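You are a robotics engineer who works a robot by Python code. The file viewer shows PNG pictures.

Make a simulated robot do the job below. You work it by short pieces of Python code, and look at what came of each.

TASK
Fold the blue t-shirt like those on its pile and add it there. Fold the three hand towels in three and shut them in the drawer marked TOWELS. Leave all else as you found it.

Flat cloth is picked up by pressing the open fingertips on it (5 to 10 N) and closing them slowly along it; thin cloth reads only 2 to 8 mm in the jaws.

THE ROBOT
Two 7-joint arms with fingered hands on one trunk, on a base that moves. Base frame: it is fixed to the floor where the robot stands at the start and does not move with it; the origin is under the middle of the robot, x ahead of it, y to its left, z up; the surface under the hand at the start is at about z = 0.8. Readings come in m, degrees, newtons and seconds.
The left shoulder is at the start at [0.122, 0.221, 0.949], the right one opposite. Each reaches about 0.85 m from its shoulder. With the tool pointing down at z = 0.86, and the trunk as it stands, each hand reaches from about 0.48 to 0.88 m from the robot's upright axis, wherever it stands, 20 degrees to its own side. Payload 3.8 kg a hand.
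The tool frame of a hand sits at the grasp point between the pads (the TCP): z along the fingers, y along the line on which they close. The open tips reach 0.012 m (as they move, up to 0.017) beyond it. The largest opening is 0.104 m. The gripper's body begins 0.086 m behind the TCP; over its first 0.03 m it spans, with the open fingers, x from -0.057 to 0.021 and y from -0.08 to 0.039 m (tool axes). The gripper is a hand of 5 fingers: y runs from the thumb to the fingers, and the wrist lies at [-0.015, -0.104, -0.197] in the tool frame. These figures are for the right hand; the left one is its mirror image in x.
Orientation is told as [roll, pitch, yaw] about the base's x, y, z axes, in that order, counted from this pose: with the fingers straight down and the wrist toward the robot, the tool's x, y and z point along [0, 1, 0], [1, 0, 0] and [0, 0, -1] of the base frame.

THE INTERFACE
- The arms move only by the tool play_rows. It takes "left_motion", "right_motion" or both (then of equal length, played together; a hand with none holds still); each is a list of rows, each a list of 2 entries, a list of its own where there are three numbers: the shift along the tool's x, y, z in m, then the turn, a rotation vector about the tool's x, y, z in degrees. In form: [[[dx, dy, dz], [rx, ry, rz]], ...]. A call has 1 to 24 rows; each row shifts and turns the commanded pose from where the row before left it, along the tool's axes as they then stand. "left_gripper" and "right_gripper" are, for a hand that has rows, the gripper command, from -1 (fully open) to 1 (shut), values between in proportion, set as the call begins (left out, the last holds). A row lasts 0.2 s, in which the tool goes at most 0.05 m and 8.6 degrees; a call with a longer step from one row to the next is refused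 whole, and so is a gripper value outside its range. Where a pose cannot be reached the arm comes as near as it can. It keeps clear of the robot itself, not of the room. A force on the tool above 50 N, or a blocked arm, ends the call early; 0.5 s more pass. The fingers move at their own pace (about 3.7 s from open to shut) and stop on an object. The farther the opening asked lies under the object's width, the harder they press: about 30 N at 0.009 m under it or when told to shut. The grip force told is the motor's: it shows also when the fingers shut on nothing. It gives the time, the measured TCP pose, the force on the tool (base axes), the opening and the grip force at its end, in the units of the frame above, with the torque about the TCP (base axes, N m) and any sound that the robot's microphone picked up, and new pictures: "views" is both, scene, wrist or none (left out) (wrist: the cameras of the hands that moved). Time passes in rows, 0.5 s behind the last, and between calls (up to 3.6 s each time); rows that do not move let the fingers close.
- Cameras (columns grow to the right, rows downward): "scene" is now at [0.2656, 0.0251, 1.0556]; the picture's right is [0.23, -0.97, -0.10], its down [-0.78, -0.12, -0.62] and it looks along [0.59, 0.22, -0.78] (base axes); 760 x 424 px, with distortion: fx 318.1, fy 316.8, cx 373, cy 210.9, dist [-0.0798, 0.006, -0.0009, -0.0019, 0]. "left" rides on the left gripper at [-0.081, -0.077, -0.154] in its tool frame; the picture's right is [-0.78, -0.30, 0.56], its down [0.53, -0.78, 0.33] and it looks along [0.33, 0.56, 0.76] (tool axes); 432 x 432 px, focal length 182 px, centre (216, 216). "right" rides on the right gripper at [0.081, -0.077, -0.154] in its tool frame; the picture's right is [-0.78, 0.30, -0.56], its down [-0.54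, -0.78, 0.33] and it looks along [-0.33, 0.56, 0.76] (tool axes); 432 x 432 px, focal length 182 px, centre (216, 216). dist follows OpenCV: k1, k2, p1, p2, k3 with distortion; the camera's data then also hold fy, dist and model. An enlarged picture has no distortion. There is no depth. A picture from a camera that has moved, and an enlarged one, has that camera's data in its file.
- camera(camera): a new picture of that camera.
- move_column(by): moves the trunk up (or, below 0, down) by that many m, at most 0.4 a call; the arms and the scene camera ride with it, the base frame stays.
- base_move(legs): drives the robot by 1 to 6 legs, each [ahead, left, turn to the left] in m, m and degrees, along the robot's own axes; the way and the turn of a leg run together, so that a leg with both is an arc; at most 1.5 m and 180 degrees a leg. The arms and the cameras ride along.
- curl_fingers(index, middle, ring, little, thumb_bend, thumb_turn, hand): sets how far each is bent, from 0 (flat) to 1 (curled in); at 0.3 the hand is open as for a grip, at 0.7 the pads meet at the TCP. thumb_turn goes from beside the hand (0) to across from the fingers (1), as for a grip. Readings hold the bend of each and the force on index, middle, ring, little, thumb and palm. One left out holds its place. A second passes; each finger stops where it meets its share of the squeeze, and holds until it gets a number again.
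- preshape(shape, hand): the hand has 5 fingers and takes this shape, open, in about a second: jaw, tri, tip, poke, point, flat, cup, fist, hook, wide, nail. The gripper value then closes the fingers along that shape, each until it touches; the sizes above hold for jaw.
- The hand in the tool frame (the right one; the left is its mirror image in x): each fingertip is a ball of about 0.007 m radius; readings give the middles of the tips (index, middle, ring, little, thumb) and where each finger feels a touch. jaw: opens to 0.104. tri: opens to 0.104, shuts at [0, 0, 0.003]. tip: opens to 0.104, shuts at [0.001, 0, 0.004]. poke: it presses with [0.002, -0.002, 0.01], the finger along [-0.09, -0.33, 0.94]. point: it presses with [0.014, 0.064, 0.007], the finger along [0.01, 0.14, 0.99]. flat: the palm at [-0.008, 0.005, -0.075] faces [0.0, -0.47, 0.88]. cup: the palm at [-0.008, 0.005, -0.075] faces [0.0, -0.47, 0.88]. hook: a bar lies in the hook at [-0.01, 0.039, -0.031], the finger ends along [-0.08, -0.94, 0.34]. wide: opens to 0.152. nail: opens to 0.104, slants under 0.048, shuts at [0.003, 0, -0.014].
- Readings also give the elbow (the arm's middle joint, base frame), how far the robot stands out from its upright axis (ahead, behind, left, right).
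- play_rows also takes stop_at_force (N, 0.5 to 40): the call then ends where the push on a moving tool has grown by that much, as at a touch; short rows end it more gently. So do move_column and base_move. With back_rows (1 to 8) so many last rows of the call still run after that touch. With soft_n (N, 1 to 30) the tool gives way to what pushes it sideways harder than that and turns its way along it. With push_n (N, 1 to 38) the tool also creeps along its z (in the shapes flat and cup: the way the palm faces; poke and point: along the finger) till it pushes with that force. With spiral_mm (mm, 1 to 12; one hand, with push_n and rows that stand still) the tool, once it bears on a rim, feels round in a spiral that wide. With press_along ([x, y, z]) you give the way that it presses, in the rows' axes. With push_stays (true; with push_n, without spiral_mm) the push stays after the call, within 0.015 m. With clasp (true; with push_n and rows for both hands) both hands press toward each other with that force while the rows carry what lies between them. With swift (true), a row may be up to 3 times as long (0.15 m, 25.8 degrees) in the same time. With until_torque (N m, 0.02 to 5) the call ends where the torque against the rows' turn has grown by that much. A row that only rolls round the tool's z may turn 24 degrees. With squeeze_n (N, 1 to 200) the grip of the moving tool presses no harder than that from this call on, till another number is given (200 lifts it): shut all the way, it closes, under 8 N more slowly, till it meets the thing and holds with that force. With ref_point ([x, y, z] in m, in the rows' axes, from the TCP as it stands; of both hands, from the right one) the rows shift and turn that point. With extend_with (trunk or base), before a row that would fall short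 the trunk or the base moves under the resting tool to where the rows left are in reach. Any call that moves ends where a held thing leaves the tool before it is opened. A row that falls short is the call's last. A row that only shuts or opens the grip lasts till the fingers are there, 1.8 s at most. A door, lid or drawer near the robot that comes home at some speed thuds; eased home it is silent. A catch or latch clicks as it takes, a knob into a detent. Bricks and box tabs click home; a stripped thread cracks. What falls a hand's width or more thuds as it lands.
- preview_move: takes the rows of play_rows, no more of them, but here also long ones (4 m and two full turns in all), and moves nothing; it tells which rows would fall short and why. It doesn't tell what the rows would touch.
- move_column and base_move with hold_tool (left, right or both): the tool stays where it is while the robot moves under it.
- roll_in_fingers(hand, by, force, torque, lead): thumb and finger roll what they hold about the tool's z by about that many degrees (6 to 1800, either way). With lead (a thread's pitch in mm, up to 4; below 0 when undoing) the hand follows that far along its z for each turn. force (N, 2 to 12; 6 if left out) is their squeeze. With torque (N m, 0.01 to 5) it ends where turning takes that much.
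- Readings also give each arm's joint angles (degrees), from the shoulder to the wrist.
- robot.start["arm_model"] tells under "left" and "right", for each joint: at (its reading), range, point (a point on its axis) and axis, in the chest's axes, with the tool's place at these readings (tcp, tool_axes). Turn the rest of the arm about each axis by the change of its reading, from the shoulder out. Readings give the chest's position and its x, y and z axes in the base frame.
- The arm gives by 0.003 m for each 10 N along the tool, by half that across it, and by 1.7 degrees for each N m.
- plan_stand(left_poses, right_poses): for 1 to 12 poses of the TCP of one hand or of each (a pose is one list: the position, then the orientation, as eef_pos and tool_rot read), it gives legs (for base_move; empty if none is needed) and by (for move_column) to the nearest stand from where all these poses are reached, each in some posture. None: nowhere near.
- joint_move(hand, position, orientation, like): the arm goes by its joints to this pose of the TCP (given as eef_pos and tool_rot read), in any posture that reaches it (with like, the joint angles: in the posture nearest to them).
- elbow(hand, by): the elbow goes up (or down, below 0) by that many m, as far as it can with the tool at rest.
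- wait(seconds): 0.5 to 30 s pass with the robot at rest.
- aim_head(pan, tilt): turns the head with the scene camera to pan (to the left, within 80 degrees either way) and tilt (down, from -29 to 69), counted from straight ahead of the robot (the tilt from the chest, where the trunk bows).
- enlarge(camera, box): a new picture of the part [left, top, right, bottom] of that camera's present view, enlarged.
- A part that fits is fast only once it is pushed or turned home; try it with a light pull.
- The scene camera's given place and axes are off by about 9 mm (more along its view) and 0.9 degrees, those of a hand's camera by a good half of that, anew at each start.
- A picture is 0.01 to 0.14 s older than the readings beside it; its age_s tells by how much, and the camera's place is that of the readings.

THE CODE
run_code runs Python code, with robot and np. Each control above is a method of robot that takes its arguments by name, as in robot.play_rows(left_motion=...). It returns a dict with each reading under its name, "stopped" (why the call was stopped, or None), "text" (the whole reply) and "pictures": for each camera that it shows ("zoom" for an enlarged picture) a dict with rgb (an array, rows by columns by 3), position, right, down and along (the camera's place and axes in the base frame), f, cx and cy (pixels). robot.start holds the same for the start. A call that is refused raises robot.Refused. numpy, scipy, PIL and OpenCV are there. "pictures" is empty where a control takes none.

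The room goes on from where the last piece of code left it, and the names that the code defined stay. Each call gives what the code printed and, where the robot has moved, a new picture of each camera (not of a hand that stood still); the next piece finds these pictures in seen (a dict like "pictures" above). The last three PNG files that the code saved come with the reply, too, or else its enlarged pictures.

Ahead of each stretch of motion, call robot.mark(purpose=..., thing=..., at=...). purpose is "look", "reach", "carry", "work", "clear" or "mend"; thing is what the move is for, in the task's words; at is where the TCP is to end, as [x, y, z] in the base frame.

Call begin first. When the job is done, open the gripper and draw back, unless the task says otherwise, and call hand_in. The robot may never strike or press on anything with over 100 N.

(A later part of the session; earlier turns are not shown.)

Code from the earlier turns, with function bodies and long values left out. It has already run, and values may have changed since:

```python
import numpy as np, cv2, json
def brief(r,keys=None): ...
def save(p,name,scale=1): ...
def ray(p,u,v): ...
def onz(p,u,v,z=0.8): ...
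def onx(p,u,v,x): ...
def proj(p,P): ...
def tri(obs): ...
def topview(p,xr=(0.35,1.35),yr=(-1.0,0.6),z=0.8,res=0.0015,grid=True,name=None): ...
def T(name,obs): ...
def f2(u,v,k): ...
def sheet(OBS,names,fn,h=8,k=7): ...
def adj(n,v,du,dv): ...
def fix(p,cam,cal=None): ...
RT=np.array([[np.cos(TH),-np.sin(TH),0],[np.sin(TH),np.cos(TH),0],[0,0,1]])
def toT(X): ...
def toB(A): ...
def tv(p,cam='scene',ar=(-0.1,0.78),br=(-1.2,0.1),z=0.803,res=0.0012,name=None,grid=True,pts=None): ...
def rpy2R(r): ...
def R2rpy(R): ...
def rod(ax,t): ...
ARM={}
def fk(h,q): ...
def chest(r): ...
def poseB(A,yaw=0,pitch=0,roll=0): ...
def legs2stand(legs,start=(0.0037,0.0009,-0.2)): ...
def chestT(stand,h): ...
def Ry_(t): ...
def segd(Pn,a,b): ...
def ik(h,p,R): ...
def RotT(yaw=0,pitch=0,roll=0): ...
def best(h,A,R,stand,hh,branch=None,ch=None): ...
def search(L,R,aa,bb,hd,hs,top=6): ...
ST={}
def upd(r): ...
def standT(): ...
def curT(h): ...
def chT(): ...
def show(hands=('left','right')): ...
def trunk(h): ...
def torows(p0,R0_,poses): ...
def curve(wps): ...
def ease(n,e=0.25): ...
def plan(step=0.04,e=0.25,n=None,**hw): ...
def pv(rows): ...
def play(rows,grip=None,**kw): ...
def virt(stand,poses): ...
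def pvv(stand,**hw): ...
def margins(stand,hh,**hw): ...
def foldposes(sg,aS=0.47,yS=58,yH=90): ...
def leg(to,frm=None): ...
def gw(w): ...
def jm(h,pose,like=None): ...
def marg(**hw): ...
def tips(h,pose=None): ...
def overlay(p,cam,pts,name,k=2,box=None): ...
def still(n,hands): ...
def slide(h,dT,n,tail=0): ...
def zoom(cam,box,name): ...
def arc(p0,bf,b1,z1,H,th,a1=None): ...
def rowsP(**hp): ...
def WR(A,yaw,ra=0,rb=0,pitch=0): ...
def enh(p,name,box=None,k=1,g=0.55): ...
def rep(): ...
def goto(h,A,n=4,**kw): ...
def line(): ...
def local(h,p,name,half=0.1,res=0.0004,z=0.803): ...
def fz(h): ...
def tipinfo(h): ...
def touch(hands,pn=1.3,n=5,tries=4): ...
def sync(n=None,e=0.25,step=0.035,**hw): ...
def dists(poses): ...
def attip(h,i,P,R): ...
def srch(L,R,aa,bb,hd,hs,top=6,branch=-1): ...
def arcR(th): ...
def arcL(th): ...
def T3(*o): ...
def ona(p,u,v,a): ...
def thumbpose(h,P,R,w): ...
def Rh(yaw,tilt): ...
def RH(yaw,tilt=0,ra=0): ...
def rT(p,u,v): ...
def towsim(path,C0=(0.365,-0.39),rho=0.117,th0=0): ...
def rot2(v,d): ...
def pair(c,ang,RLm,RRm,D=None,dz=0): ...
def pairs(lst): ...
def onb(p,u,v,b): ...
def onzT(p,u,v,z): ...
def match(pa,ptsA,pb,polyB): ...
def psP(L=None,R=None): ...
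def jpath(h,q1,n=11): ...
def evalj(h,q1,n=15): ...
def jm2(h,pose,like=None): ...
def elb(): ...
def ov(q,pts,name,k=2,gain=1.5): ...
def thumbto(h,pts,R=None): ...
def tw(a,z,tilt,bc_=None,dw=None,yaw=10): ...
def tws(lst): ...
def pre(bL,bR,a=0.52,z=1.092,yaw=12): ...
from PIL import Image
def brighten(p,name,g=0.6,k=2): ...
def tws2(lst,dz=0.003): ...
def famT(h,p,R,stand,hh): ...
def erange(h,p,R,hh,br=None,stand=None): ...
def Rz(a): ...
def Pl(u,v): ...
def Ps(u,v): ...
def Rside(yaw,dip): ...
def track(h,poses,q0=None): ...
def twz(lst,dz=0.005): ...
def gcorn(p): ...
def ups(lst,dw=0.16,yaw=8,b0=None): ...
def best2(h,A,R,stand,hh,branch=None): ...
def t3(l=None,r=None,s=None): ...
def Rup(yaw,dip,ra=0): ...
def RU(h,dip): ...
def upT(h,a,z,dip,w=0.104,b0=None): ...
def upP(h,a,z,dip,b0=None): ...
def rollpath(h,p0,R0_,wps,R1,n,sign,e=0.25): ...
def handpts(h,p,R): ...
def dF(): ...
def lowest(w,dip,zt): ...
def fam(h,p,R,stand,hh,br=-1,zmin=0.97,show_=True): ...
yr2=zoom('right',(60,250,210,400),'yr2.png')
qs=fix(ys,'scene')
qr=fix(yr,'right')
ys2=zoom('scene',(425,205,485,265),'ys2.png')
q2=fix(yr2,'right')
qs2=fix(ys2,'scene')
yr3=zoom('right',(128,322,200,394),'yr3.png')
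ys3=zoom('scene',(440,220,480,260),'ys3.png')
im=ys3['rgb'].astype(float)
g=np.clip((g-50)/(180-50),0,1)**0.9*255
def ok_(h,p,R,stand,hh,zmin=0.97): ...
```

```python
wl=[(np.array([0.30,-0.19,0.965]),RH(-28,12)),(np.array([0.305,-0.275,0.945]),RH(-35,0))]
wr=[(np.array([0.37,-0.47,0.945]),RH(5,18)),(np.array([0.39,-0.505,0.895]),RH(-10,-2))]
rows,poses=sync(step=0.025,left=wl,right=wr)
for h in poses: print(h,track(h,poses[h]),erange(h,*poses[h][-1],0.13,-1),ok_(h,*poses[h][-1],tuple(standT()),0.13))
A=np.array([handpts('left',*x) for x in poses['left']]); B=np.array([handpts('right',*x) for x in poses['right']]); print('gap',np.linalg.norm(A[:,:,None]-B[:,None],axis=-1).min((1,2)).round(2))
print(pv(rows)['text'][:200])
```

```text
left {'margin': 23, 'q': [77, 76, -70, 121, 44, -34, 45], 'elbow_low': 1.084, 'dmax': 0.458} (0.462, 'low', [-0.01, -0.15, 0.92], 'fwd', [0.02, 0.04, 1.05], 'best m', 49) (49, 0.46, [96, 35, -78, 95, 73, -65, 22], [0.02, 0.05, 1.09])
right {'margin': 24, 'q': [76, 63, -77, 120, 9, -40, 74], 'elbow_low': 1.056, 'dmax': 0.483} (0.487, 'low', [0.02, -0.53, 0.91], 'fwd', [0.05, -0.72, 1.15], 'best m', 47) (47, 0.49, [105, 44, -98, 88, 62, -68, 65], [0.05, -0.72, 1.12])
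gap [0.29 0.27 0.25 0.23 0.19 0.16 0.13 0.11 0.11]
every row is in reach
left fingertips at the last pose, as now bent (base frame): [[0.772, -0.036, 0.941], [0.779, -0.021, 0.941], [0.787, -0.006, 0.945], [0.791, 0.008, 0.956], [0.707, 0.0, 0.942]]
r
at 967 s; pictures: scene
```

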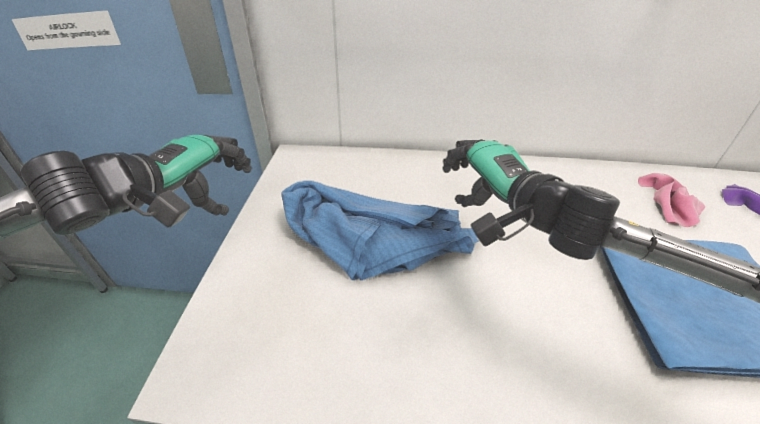

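```python
robot.mark(purpose='reach',thing='blue t-shirt hem corners',at=list(toB(np.array([0.385,-0.49,0.812]))))
r=upd(robot.preshape(shape='tip',hand='left'))
rows,poses=sync(step=0.022,left=wl,right=wr)
r=play(rows,grip={'left':gw(0.05),'right':gw(0.055)}); show(); print(ST['left_fingertips'],ST['left_bend'])
yl=zoom('left',(160,200,400,432),'yl.png'); brighten(yl,'yl.png',0.75,2)
yr=zoom('right',(70,220,280,430),'yr.png'); brighten(yr,'yr.png',0.75,2)
ql=fix(yl,'left'); qr=fix(yr,'right')
```

```text
stopped: None | t 970.7 | stand [-0.266 -0.34   4.   ] trunk [-0.194, 0.262]
left: p [ 0.3051 -0.2747  0.945 ] rpy [  0.2   0.2 -35.1] F [ 0.4 -0.5  0.8] w 0.0506 grip 0.1 ff [0.0, 0.0, 0.0, 0.0, 0.0, 0.1] elbow [0.02 0.05 1.09] q [93, 35, -76, 97, 71, -66, 23]
right: p [ 0.39   -0.505   0.8946] rpy [ -0.3   2.2 -10.1] F [-0.7  0.8 -0.4] w 0.0539 grip 0.1 ff [0.1, 0.0, 0.0, 0.0, 0.0, 0.1] elbow [ 0.05 -0.72  1.07] q [88, 45, -77, 89, 52, -76, 60]
[[-0.0004, 0.0316, 0.0039], [0.0091, -0.0042, -0.0474], [0.0247, -0.0069, -0.0548], [0.0361, -0.0082, -0.0624], [0.0001, -0.0328, 0.0031]] [0.5, 0.93, 0.95, 0.96, 0.51, 1.0]
at 971 s; pictures: scene, right, left, yl.png, yr.png
```

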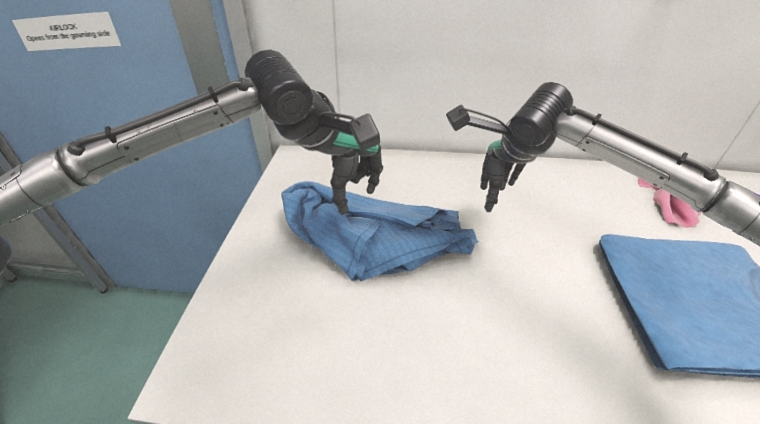

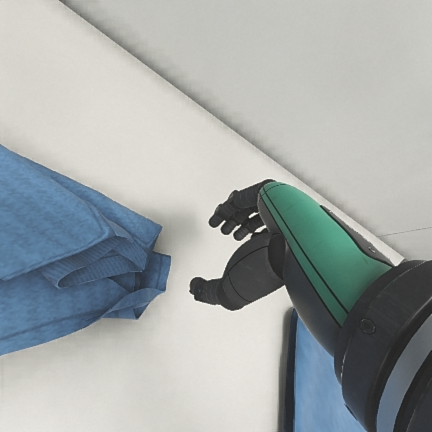

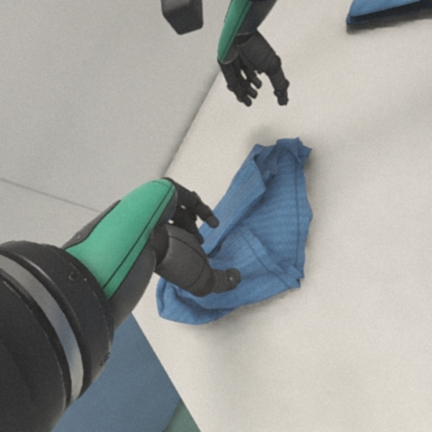

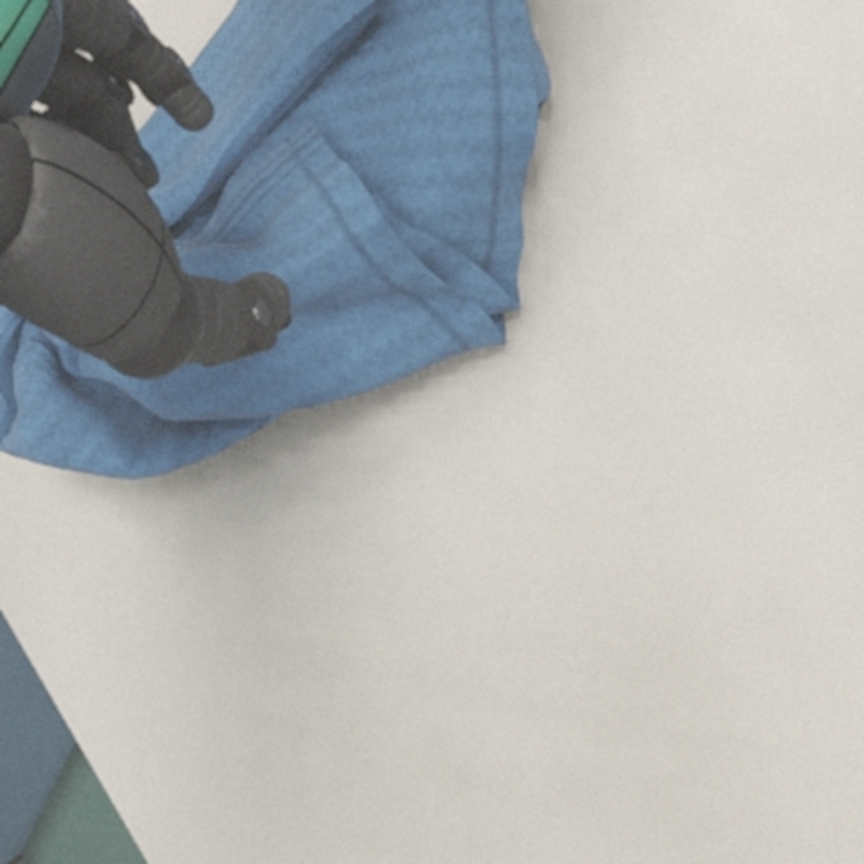

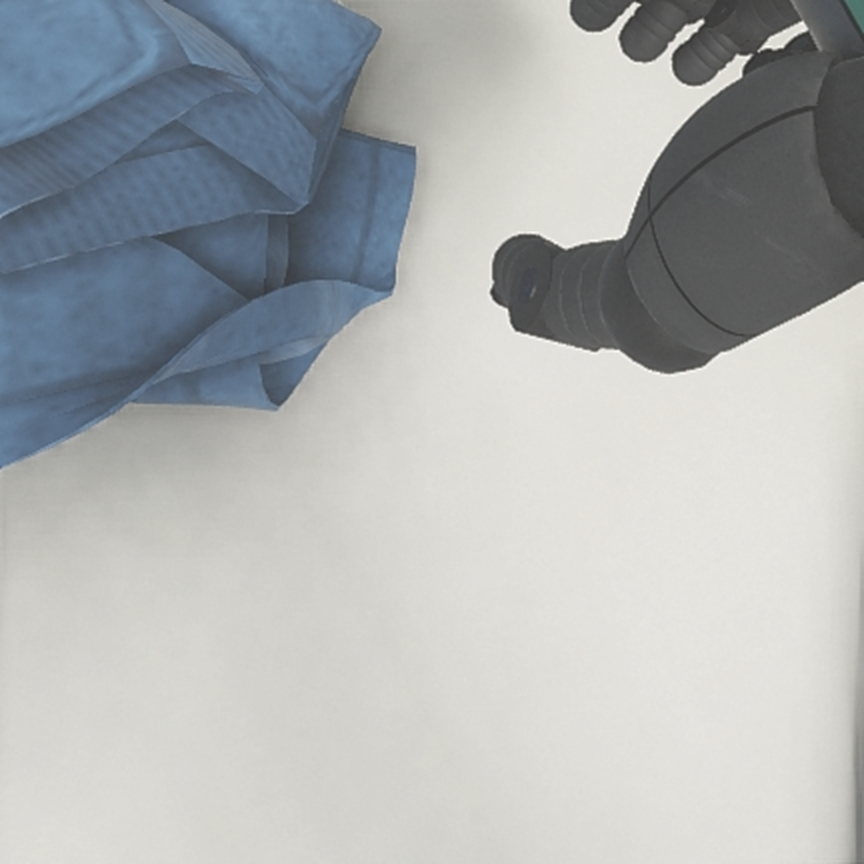

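```python
def tt(*o): return T3(*[(p,uv[0]/k,uv[1]/k) for p,uv,k in o])
print('Q',tt((q2,(770,540),2),(qr,(415,148),2)))
print('Rr',tt((q2,(738,700),2),(qr,(391,294),2),(qs2,(820,375),1.5)))
print('P',tt((q2,(580,810),2),(qr,(278,409),2),(qs2,(738,512),1.5)))
print('sh corner',tt((q2,(768,335),2),(qr,(381,28),2),(qs2,(610,60),1.5)))
print('collar pt',tt((q2,(697,428),2),(qr,(308,203),2),(qs2,(627,192),1.5)))
print('loop top',tt((q2,(610,500),2),(qr,(290,285),2)))
print('c1',tt((ql,(319,127),2),(qs,(617,182),1.5)),'kink',tt((ql,(353,168),2),(qs,(570,232),1.5)),'ridge',tt((ql,(385,218),2),(qs,(505,292),1.5)))
print('fold1',tt((ql,(505,343),2),(qs,(400,597),1.5)),tt((ql,(519,308),2),(qs,(465,597),1.5)))
yl2=zoom('left',(212,205,284,277),'yl2.png'); im=yl2['rgb'].astype(float); g=cv2.GaussianBlur(im,(0,0),1.0); g=np.clip((g-35)/(170-35),0,1)**0.9*255
Image.fromarray(cv2.resize(g.astype(np.uint8),None,fx=2,fy=2,interpolation=cv2.INTER_CUBIC)).save('yl2.png')
yr3=zoom('right',(100,225,180,305),'yr3.png'); im=yr3['rgb'].astype(float); g=cv2.GaussianBlur(im,(0,0),0.7); g=np.clip((g-30)/(170-30),0,1)**0.9*255
Image.fromarray(cv2.resize(g.astype(np.uint8),None,fx=2,fy=2,interpolation=cv2.INTER_CUBIC)).save('yr3.png')
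```

```text
Q (array([ 0.3901, -0.4959,  0.7993]), [0.0001, 0.0001])
Rr (array([ 0.343 , -0.4976,  0.8145]), [0.0026, 0.001, 0.0031])
P (array([ 0.3094, -0.4769,  0.8133]), [0.0022, 0.0017, 0.003])
sh corner (array([ 0.4162, -0.4671,  0.8264]), [0.0028, 0.0014, 0.0036])
collar pt (array([ 0.3583, -0.459 ,  0.8431]), [0.0034, 0.0005, 0.0034])
loop top (array([ 0.3391, -0.4567,  0.8326]), [0.0065, 0.0065])
c1 (array([ 0.3367, -0.3092,  0.8524]), [0.0017, 0.0017]) kink (array([ 0.3099, -0.2991,  0.8605]), [0.0014, 0.0014]) ridge (array([ 0.2892, -0.2863,  0.8604]), [0.0003, 0.0003])
fold1 (array([ 0.2477, -0.2641,  0.7987]), [0.0008, 0.0008]) (array([ 0.2487, -0.2793,  0.7988]), [0.001, 0.001])
at 971 s; pictures: yl2.png, yr3.png
```

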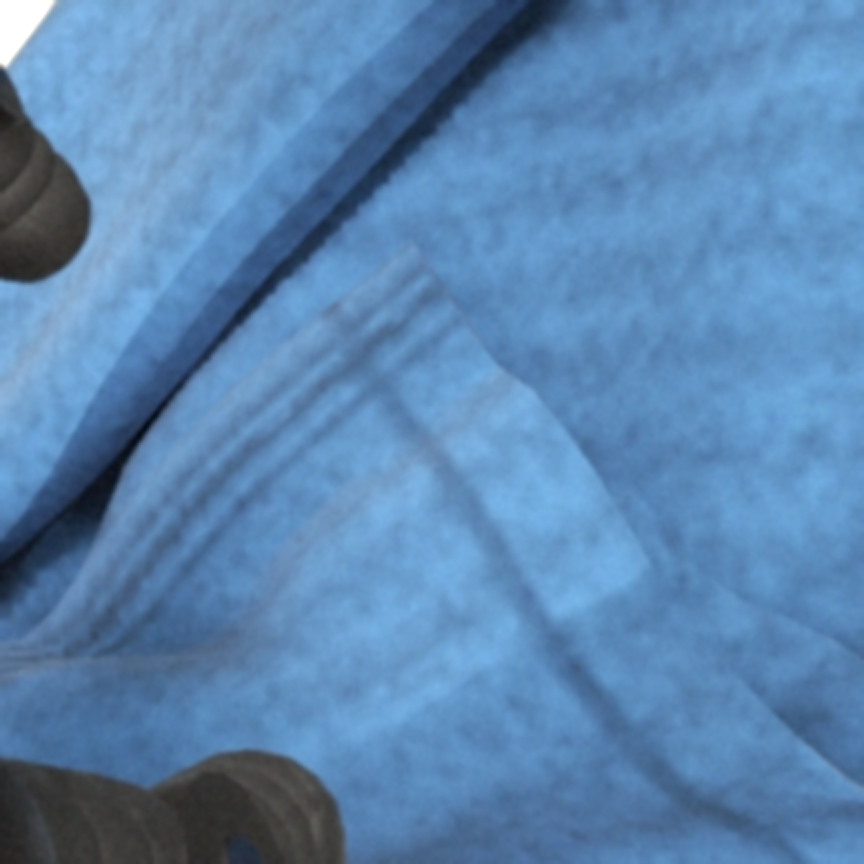

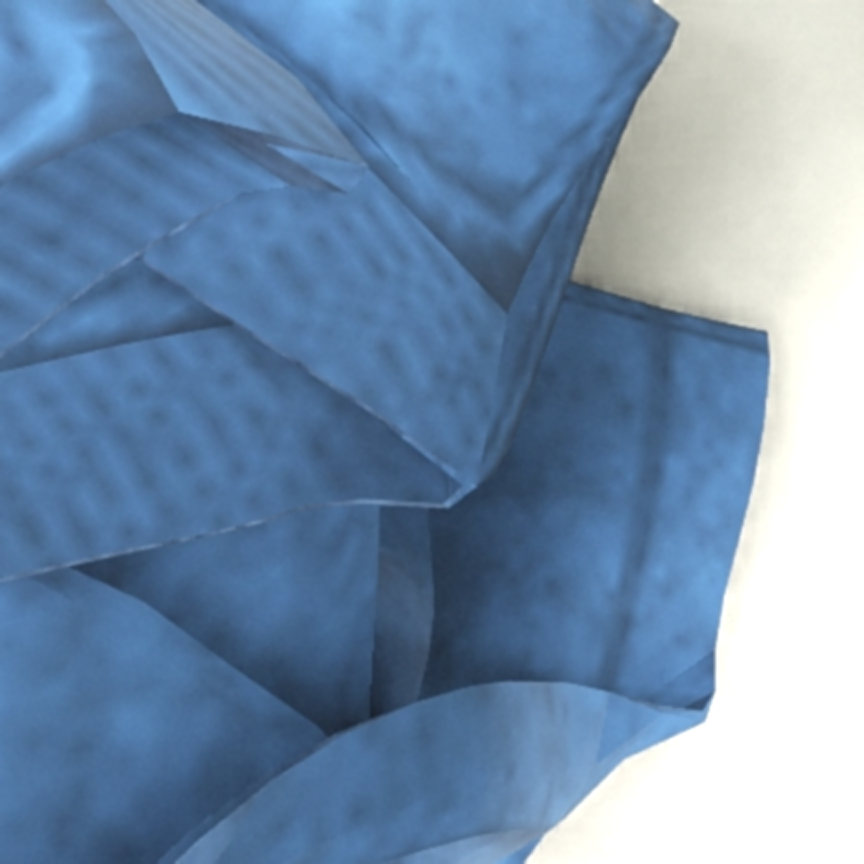

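```python
wl=[(np.array([0.3105,-0.2755,0.90]),RH(-26,0)),(np.array([0.3115,-0.2755,0.869]),RH(-26,0))]
wr=[(np.array([0.381,-0.484,0.86]),RH(-6,-3)),(np.array([0.380,-0.481,0.826]),RH(-6,-3))]
rows,poses=sync(step=0.010,left=wl,right=wr); print(len(rows['left']),pv(rows)['text'][:30])
r=play(rows,grip={'left':gw(0.044),'right':gw(0.046)}); show()
for h in('left','right'): print(np.round(tips(h)[[0,1,4]],3).tolist())
yl=zoom('left',(170,190,290,310),'yl.png'); brighten(yl,'yl.png',0.75,2)
yr=zoom('right',(140,190,270,320),'yr.png'); brighten(yr,'yr.png',0.75,2)
ys=zoom('scene',(325,170,505,270),'ys.png'); brighten(ys,'ys.png',0.8,1.5)
```

```text
8 every row is in reach
left fin
stopped: None | t 972.7 | stand [-0.266 -0.34   4.   ] trunk [-0.194, 0.262]
left: p [ 0.3117 -0.2757  0.8691] rpy [ -0.3   0.1 -26. ] F [ 0.1 -0.5  0.6] w 0.0443 grip 0.0 ff [0.0, 0.1, 0.1, 0.0, 0.1, 0.1] elbow [0.02 0.04 1.06] q [87, 34, -82, 96, 59, -61, 36]
right: p [ 0.381  -0.4809  0.8266] rpy [ 0.5  2.8 -5.9] F [-0.1  0.5 -0.2] w 0.0455 grip 0.2 ff [0.0, 0.0, 0.0, 0.0, 0.0, 0.0] elbow [ 0.05 -0.72  1.04] q [82, 43, -78, 89, 48, -69, 61]
[[0.338, -0.289, 0.865], [0.312, -0.266, 0.916], [0.285, -0.263, 0.866]]
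[[0.411, -0.478, 0.822], [0.409, -0.496, 0.821], [0.35, -0.478, 0.825]]
at 973 s; pictures: scene, right, left, yl.png, yr.png, ys.png
```

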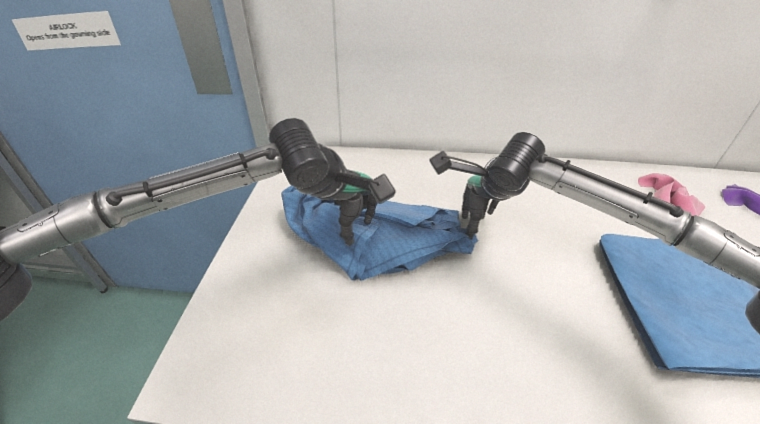

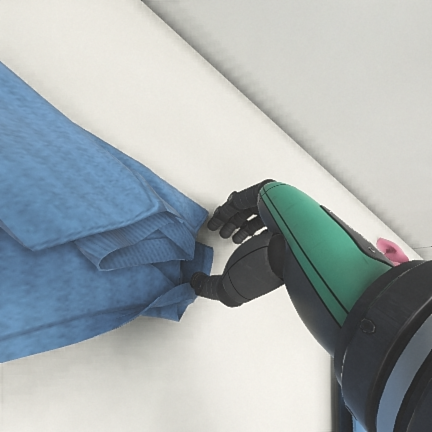

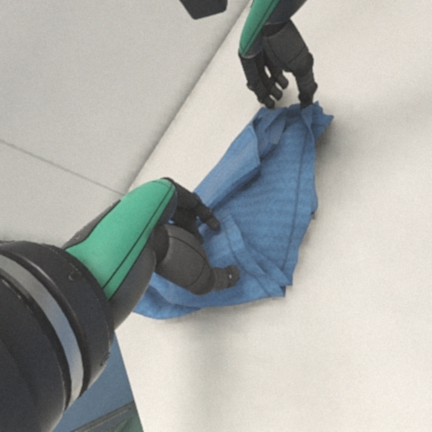

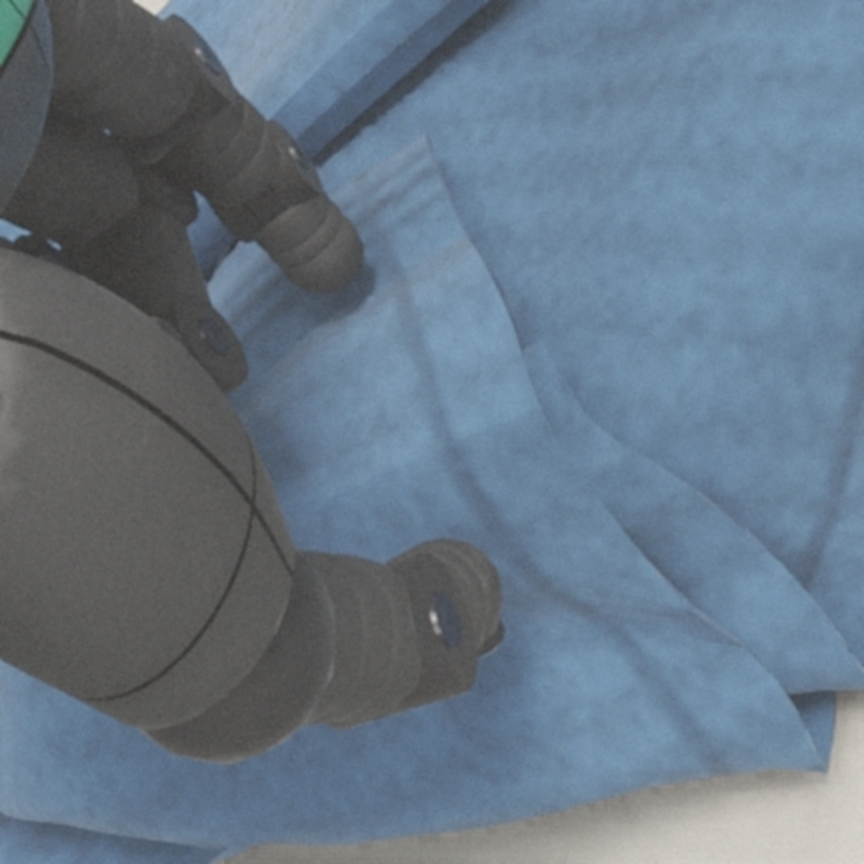

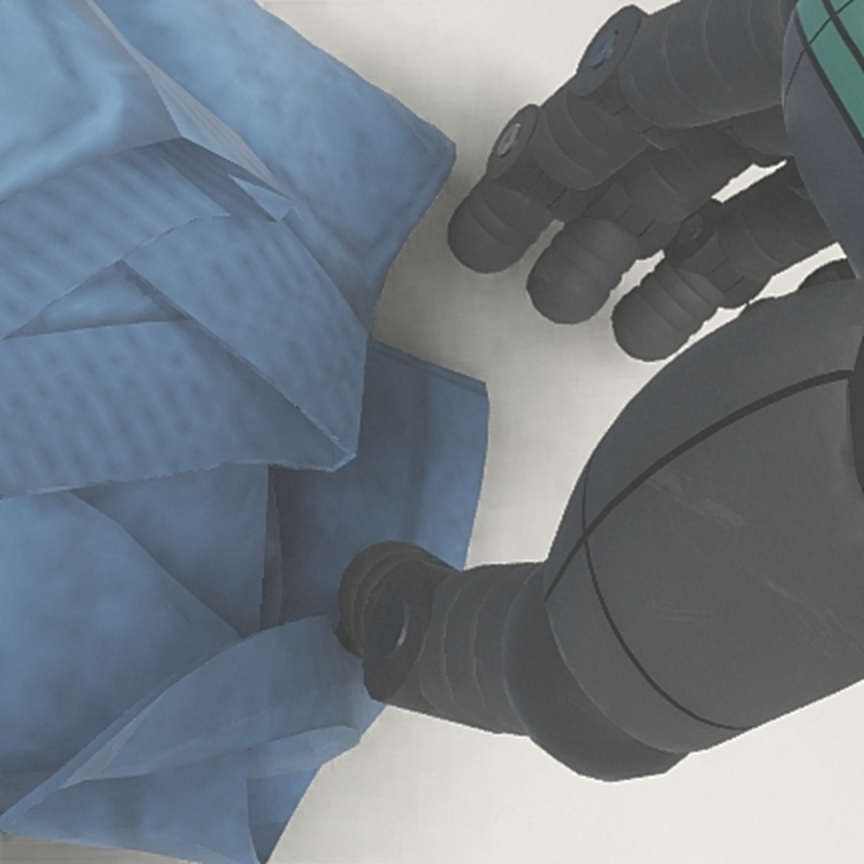

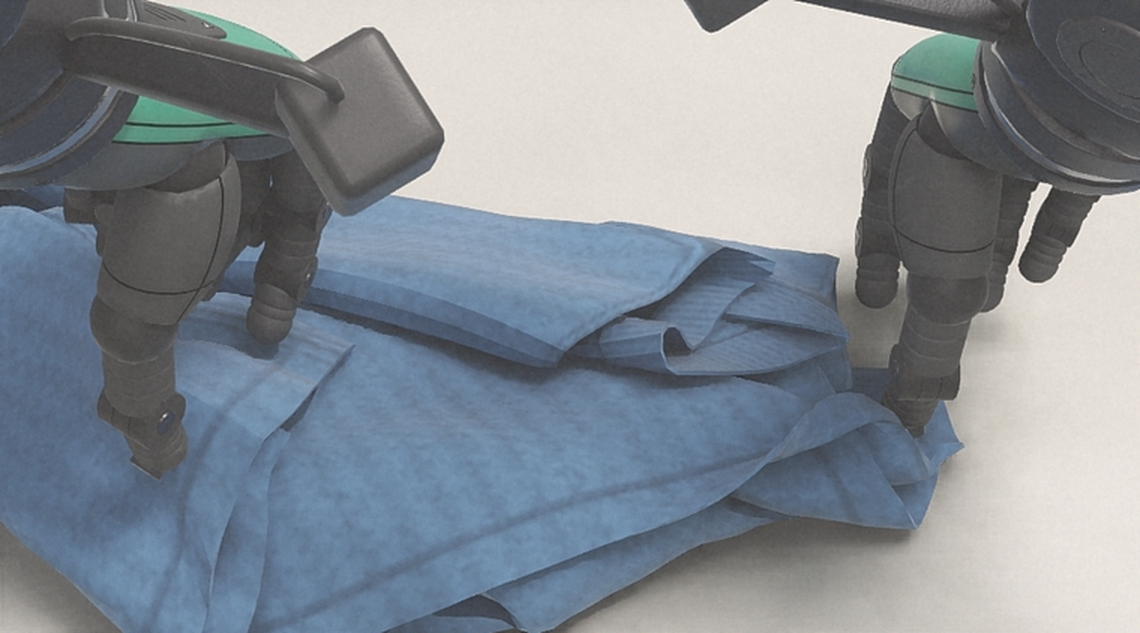

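```python
r=play({'left':slide('left',[0.004,-0.002,-0.009],4),'right':slide('right',[0,0.001,-0.008],4)}); 
F0={h:RT.T@np.array(ST[h+'_contact_force']) for h in('left','right')}; print(F0)
touch(['right'],pn=1.3); show()
for h in('left','right'): print(np.round(tips(h)[[0,1,4]],3).tolist())
yl=zoom('left',(170,190,290,310),'yl.png'); brighten(yl,'yl.png',0.75,2)
yr=zoom('right',(140,190,270,320),'yr.png'); brighten(yr,'yr.png',0.75,2)
ys=zoom('scene',(325,170,505,270),'ys.png'); brighten(ys,'ys.png',0.8,1.5)
```

```text
{'left': array([ 0.126 , -0.4291,  0.7   ]), 'right': array([-0.0099,  0.5098, -0.4   ])}
touch [('right', 0.8152, -0.2)]
touch [('right', 0.8126, 1.1)]
stopped: None | t 976.5 | stand [-0.266 -0.34   4.   ] trunk [-0.194, 0.262]
left: p [ 0.3153 -0.2778  0.8603] rpy [ -0.2   0.1 -26. ] F [ 0.3 -0.6  0.6] w 0.0443 grip 0.0 ff [0.0, 0.1, 0.0, 0.0, 0.0, 0.1] elbow [0.02 0.04 1.06] q [87, 33, -82, 95, 58, -60, 36]
right: p [ 0.3808 -0.4799  0.8126] rpy [ 0.5  2.7 -5.9] F [-0.4  0.3  1.1] w 0.0455 grip 0.1 ff [1.2, 0.1, 0.0, 0.1, 0.1, 0.0] elbow [ 0.05 -0.71  1.04] q [82, 43, -80, 88, 47, -67, 62]
[[0.341, -0.291, 0.856], [0.316, -0.268, 0.908], [0.289, -0.265, 0.858]]
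[[0.411, -0.477, 0.808], [0.409, -0.494, 0.807], [0.349, -0.477, 0.811]]
at 977 s; pictures: scene, right, left, yl.png, yr.png, ys.png
```

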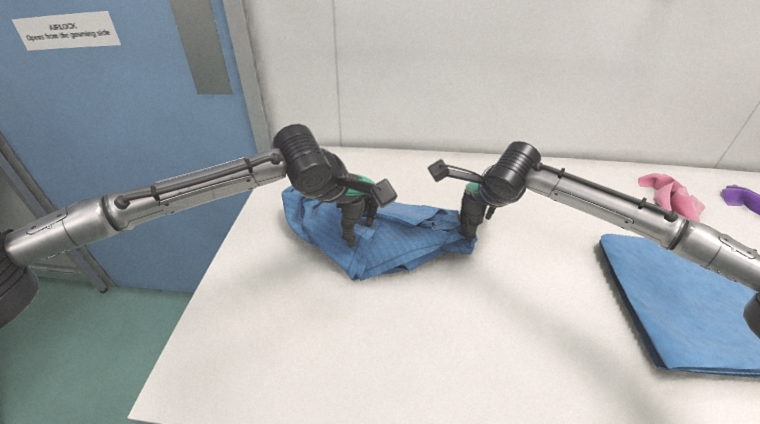

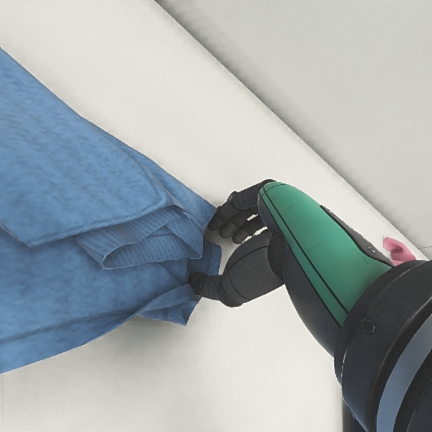

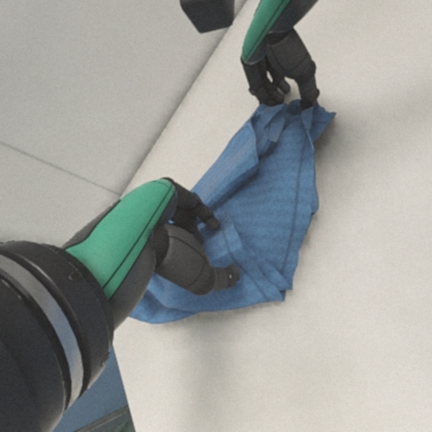

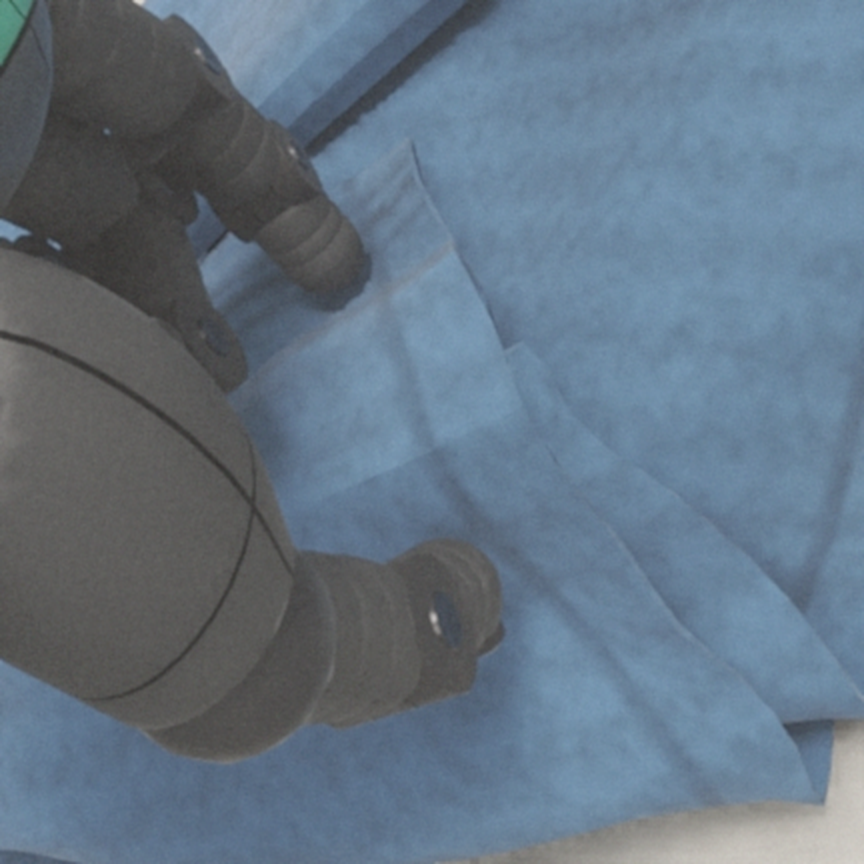

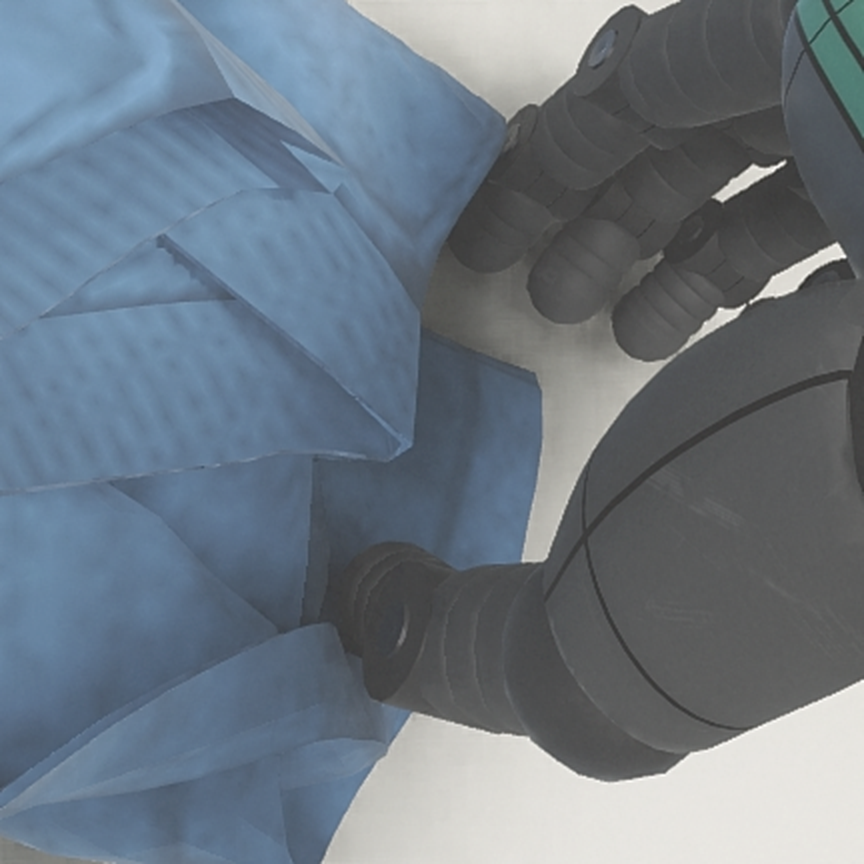

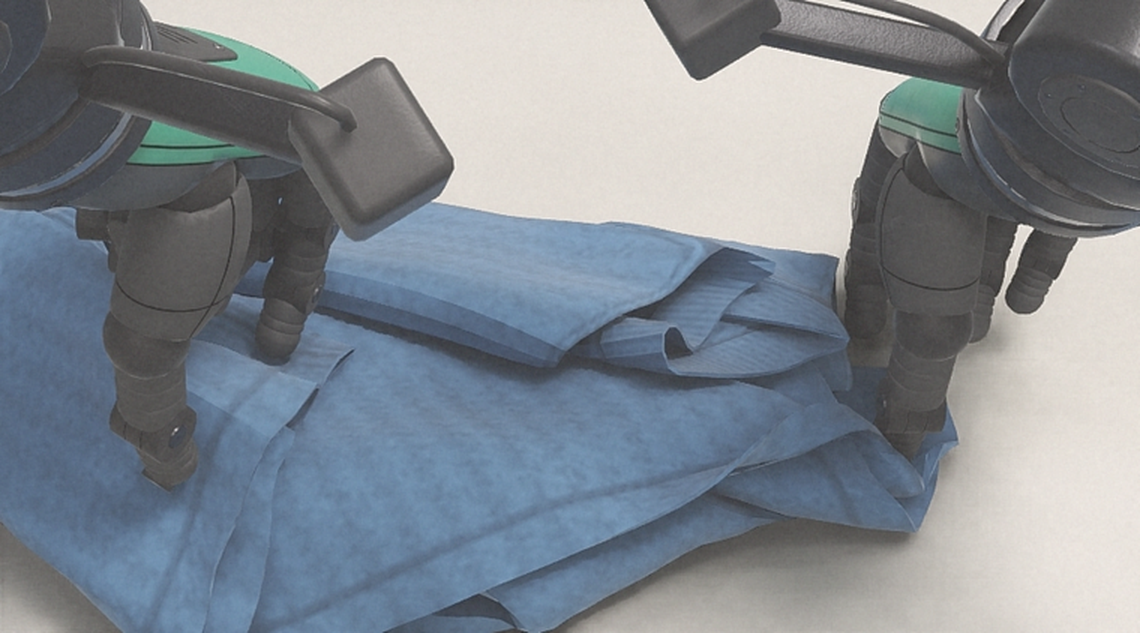

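```python
r=play({'left':slide('left',[0,0,-0.003],3,11),'right':still(14,['right'])['right']},grip={'left':1,'right':1},squeeze_n=25); show(); print(ST['left_bend'],ST['right_bend'])
yl=zoom('left',(170,190,290,310),'yl.png'); brighten(yl,'yl.png',0.75,2)
yr=zoom('right',(140,190,270,320),'yr.png'); brighten(yr,'yr.png',0.75,2)
ys=zoom('scene',(325,170,505,270),'ys.png'); brighten(ys,'ys.png',0.8,1.5)
```

```text
stopped: None | t 981.7 | stand [-0.266 -0.34   4.   ] trunk [-0.194, 0.262]
left: p [ 0.3156 -0.2778  0.8572] rpy [ -0.2   0.  -26. ] F [ 0.3 -0.7  0.7] w 0.0 grip 24.6 ff [0.0, 0.0, 0.0, 0.1, 0.0, 0.0] elbow [0.02 0.04 1.05] q [86, 33, -82, 95, 58, -60, 36]
right: p [ 0.3804 -0.4798  0.8127] rpy [ 0.5  2.8 -5.9] F [-0.8  0.7  1.7] w 0.0 grip 24.5 ff [0.1, 0.0, 0.0, 0.0, 0.0, 0.0] elbow [ 0.05 -0.71  1.04] q [82, 43, -80, 88, 47, -68, 62]
[0.67, 1.0, 1.0, 1.0, 0.7, 1.0] [0.67, 0.72, 0.72, 0.72, 0.7, 1.0]
at 982 s; pictures: scene, right, left, yl.png, yr.png, ys.png
```

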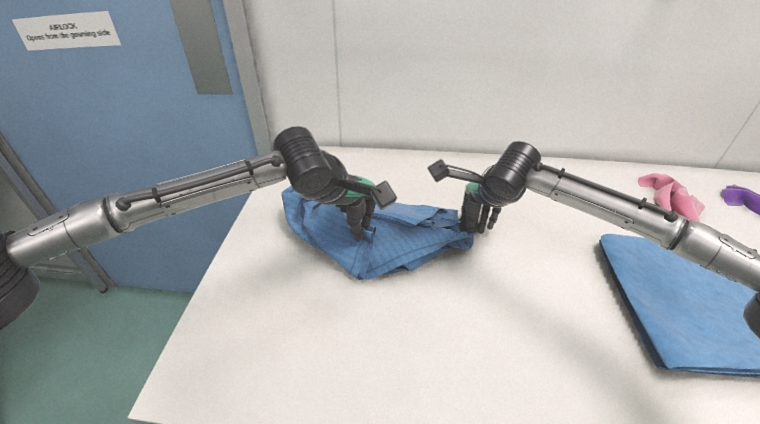

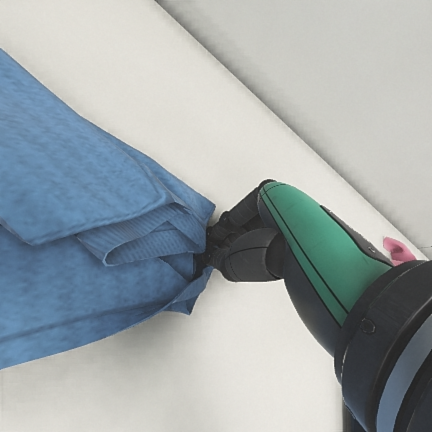

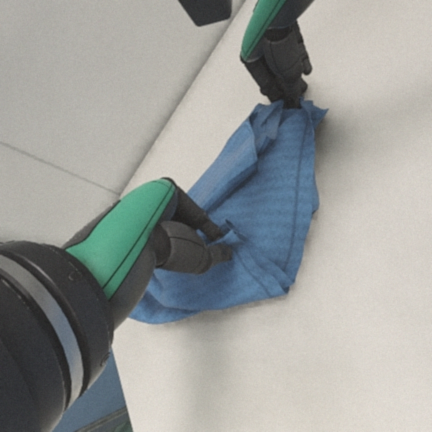

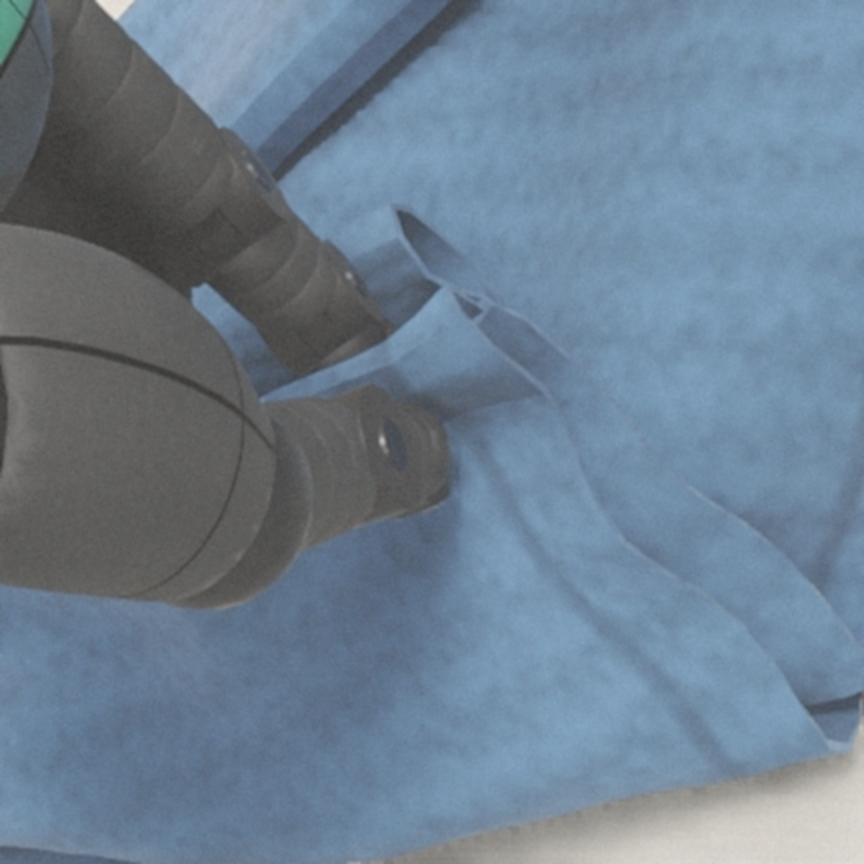

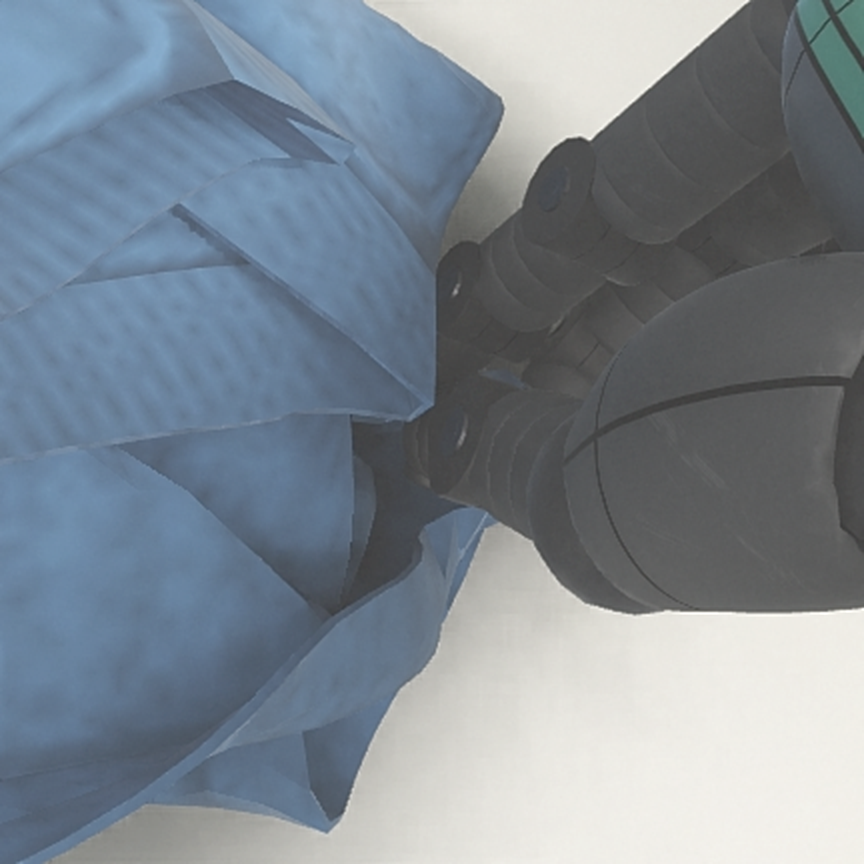

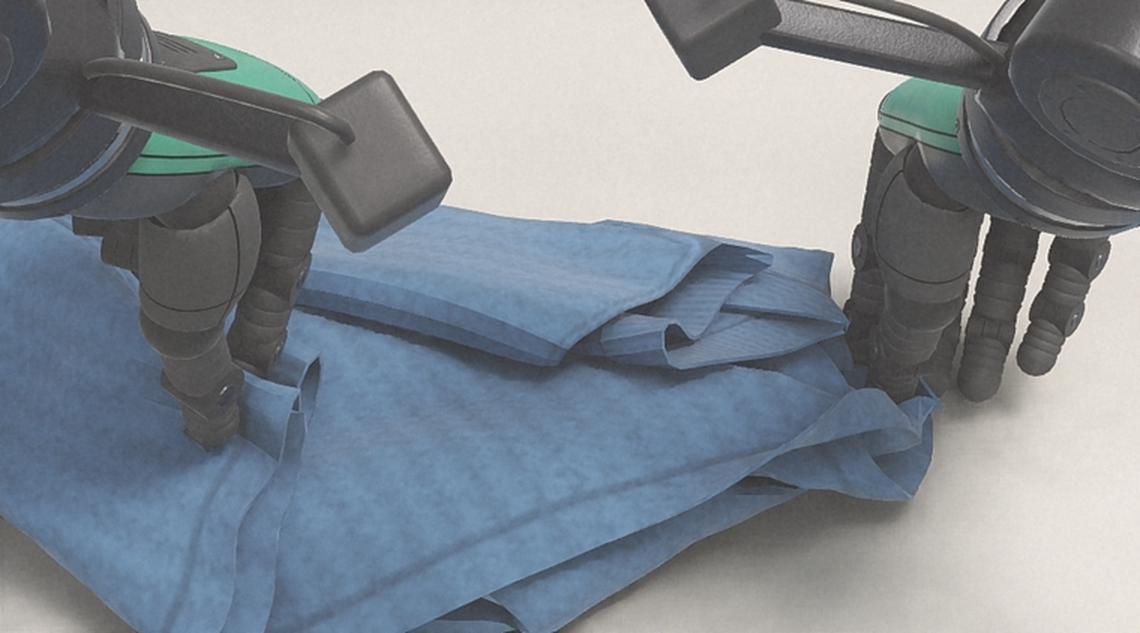

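```python
robot.mark(purpose='work',thing='blue t-shirt',at=list(toB(np.array([0.30,-0.5,0.86]))))
r=play({'left':slide('left',[-0.012,0.008,0.05],6),'right':slide('right',[0,-0.018,0.04],6)}); show()
yl=zoom('left',(160,180,310,330),'yl.png'); brighten(yl,'yl.png',0.75,2)
yr=zoom('right',(120,180,280,340),'yr.png'); brighten(yr,'yr.png',0.75,2)
ys=zoom('scene',(325,170,505,270),'ys.png'); brighten(ys,'ys.png',0.8,1.5)
```

```text
stopped: None | t 983.6 | stand [-0.266 -0.34   4.   ] trunk [-0.194, 0.262]
left: p [ 0.3029 -0.27    0.9073] rpy [ -0.3   0.1 -26. ] F [ 0.3 -0.6  0.1] w 0.0 grip 24.4 ff [0.0, 0.0, 0.0, 0.1, 0.0, 0.1] elbow [0.02 0.05 1.08] q [91, 36, -80, 100, 62, -65, 36]
right: p [ 0.38   -0.4974  0.8519] rpy [ 0.5  2.8 -6. ] F [-0.6  0.8 -0.6] w 0.0 grip 24.7 ff [0.0, 0.1, 0.0, 0.0, 0.0, 0.0] elbow [ 0.04 -0.73  1.06] q [84, 46, -78, 91, 50, -71, 59]
at 985 s; pictures: scene, right, left, yl.png, yr.png, ys.png
```

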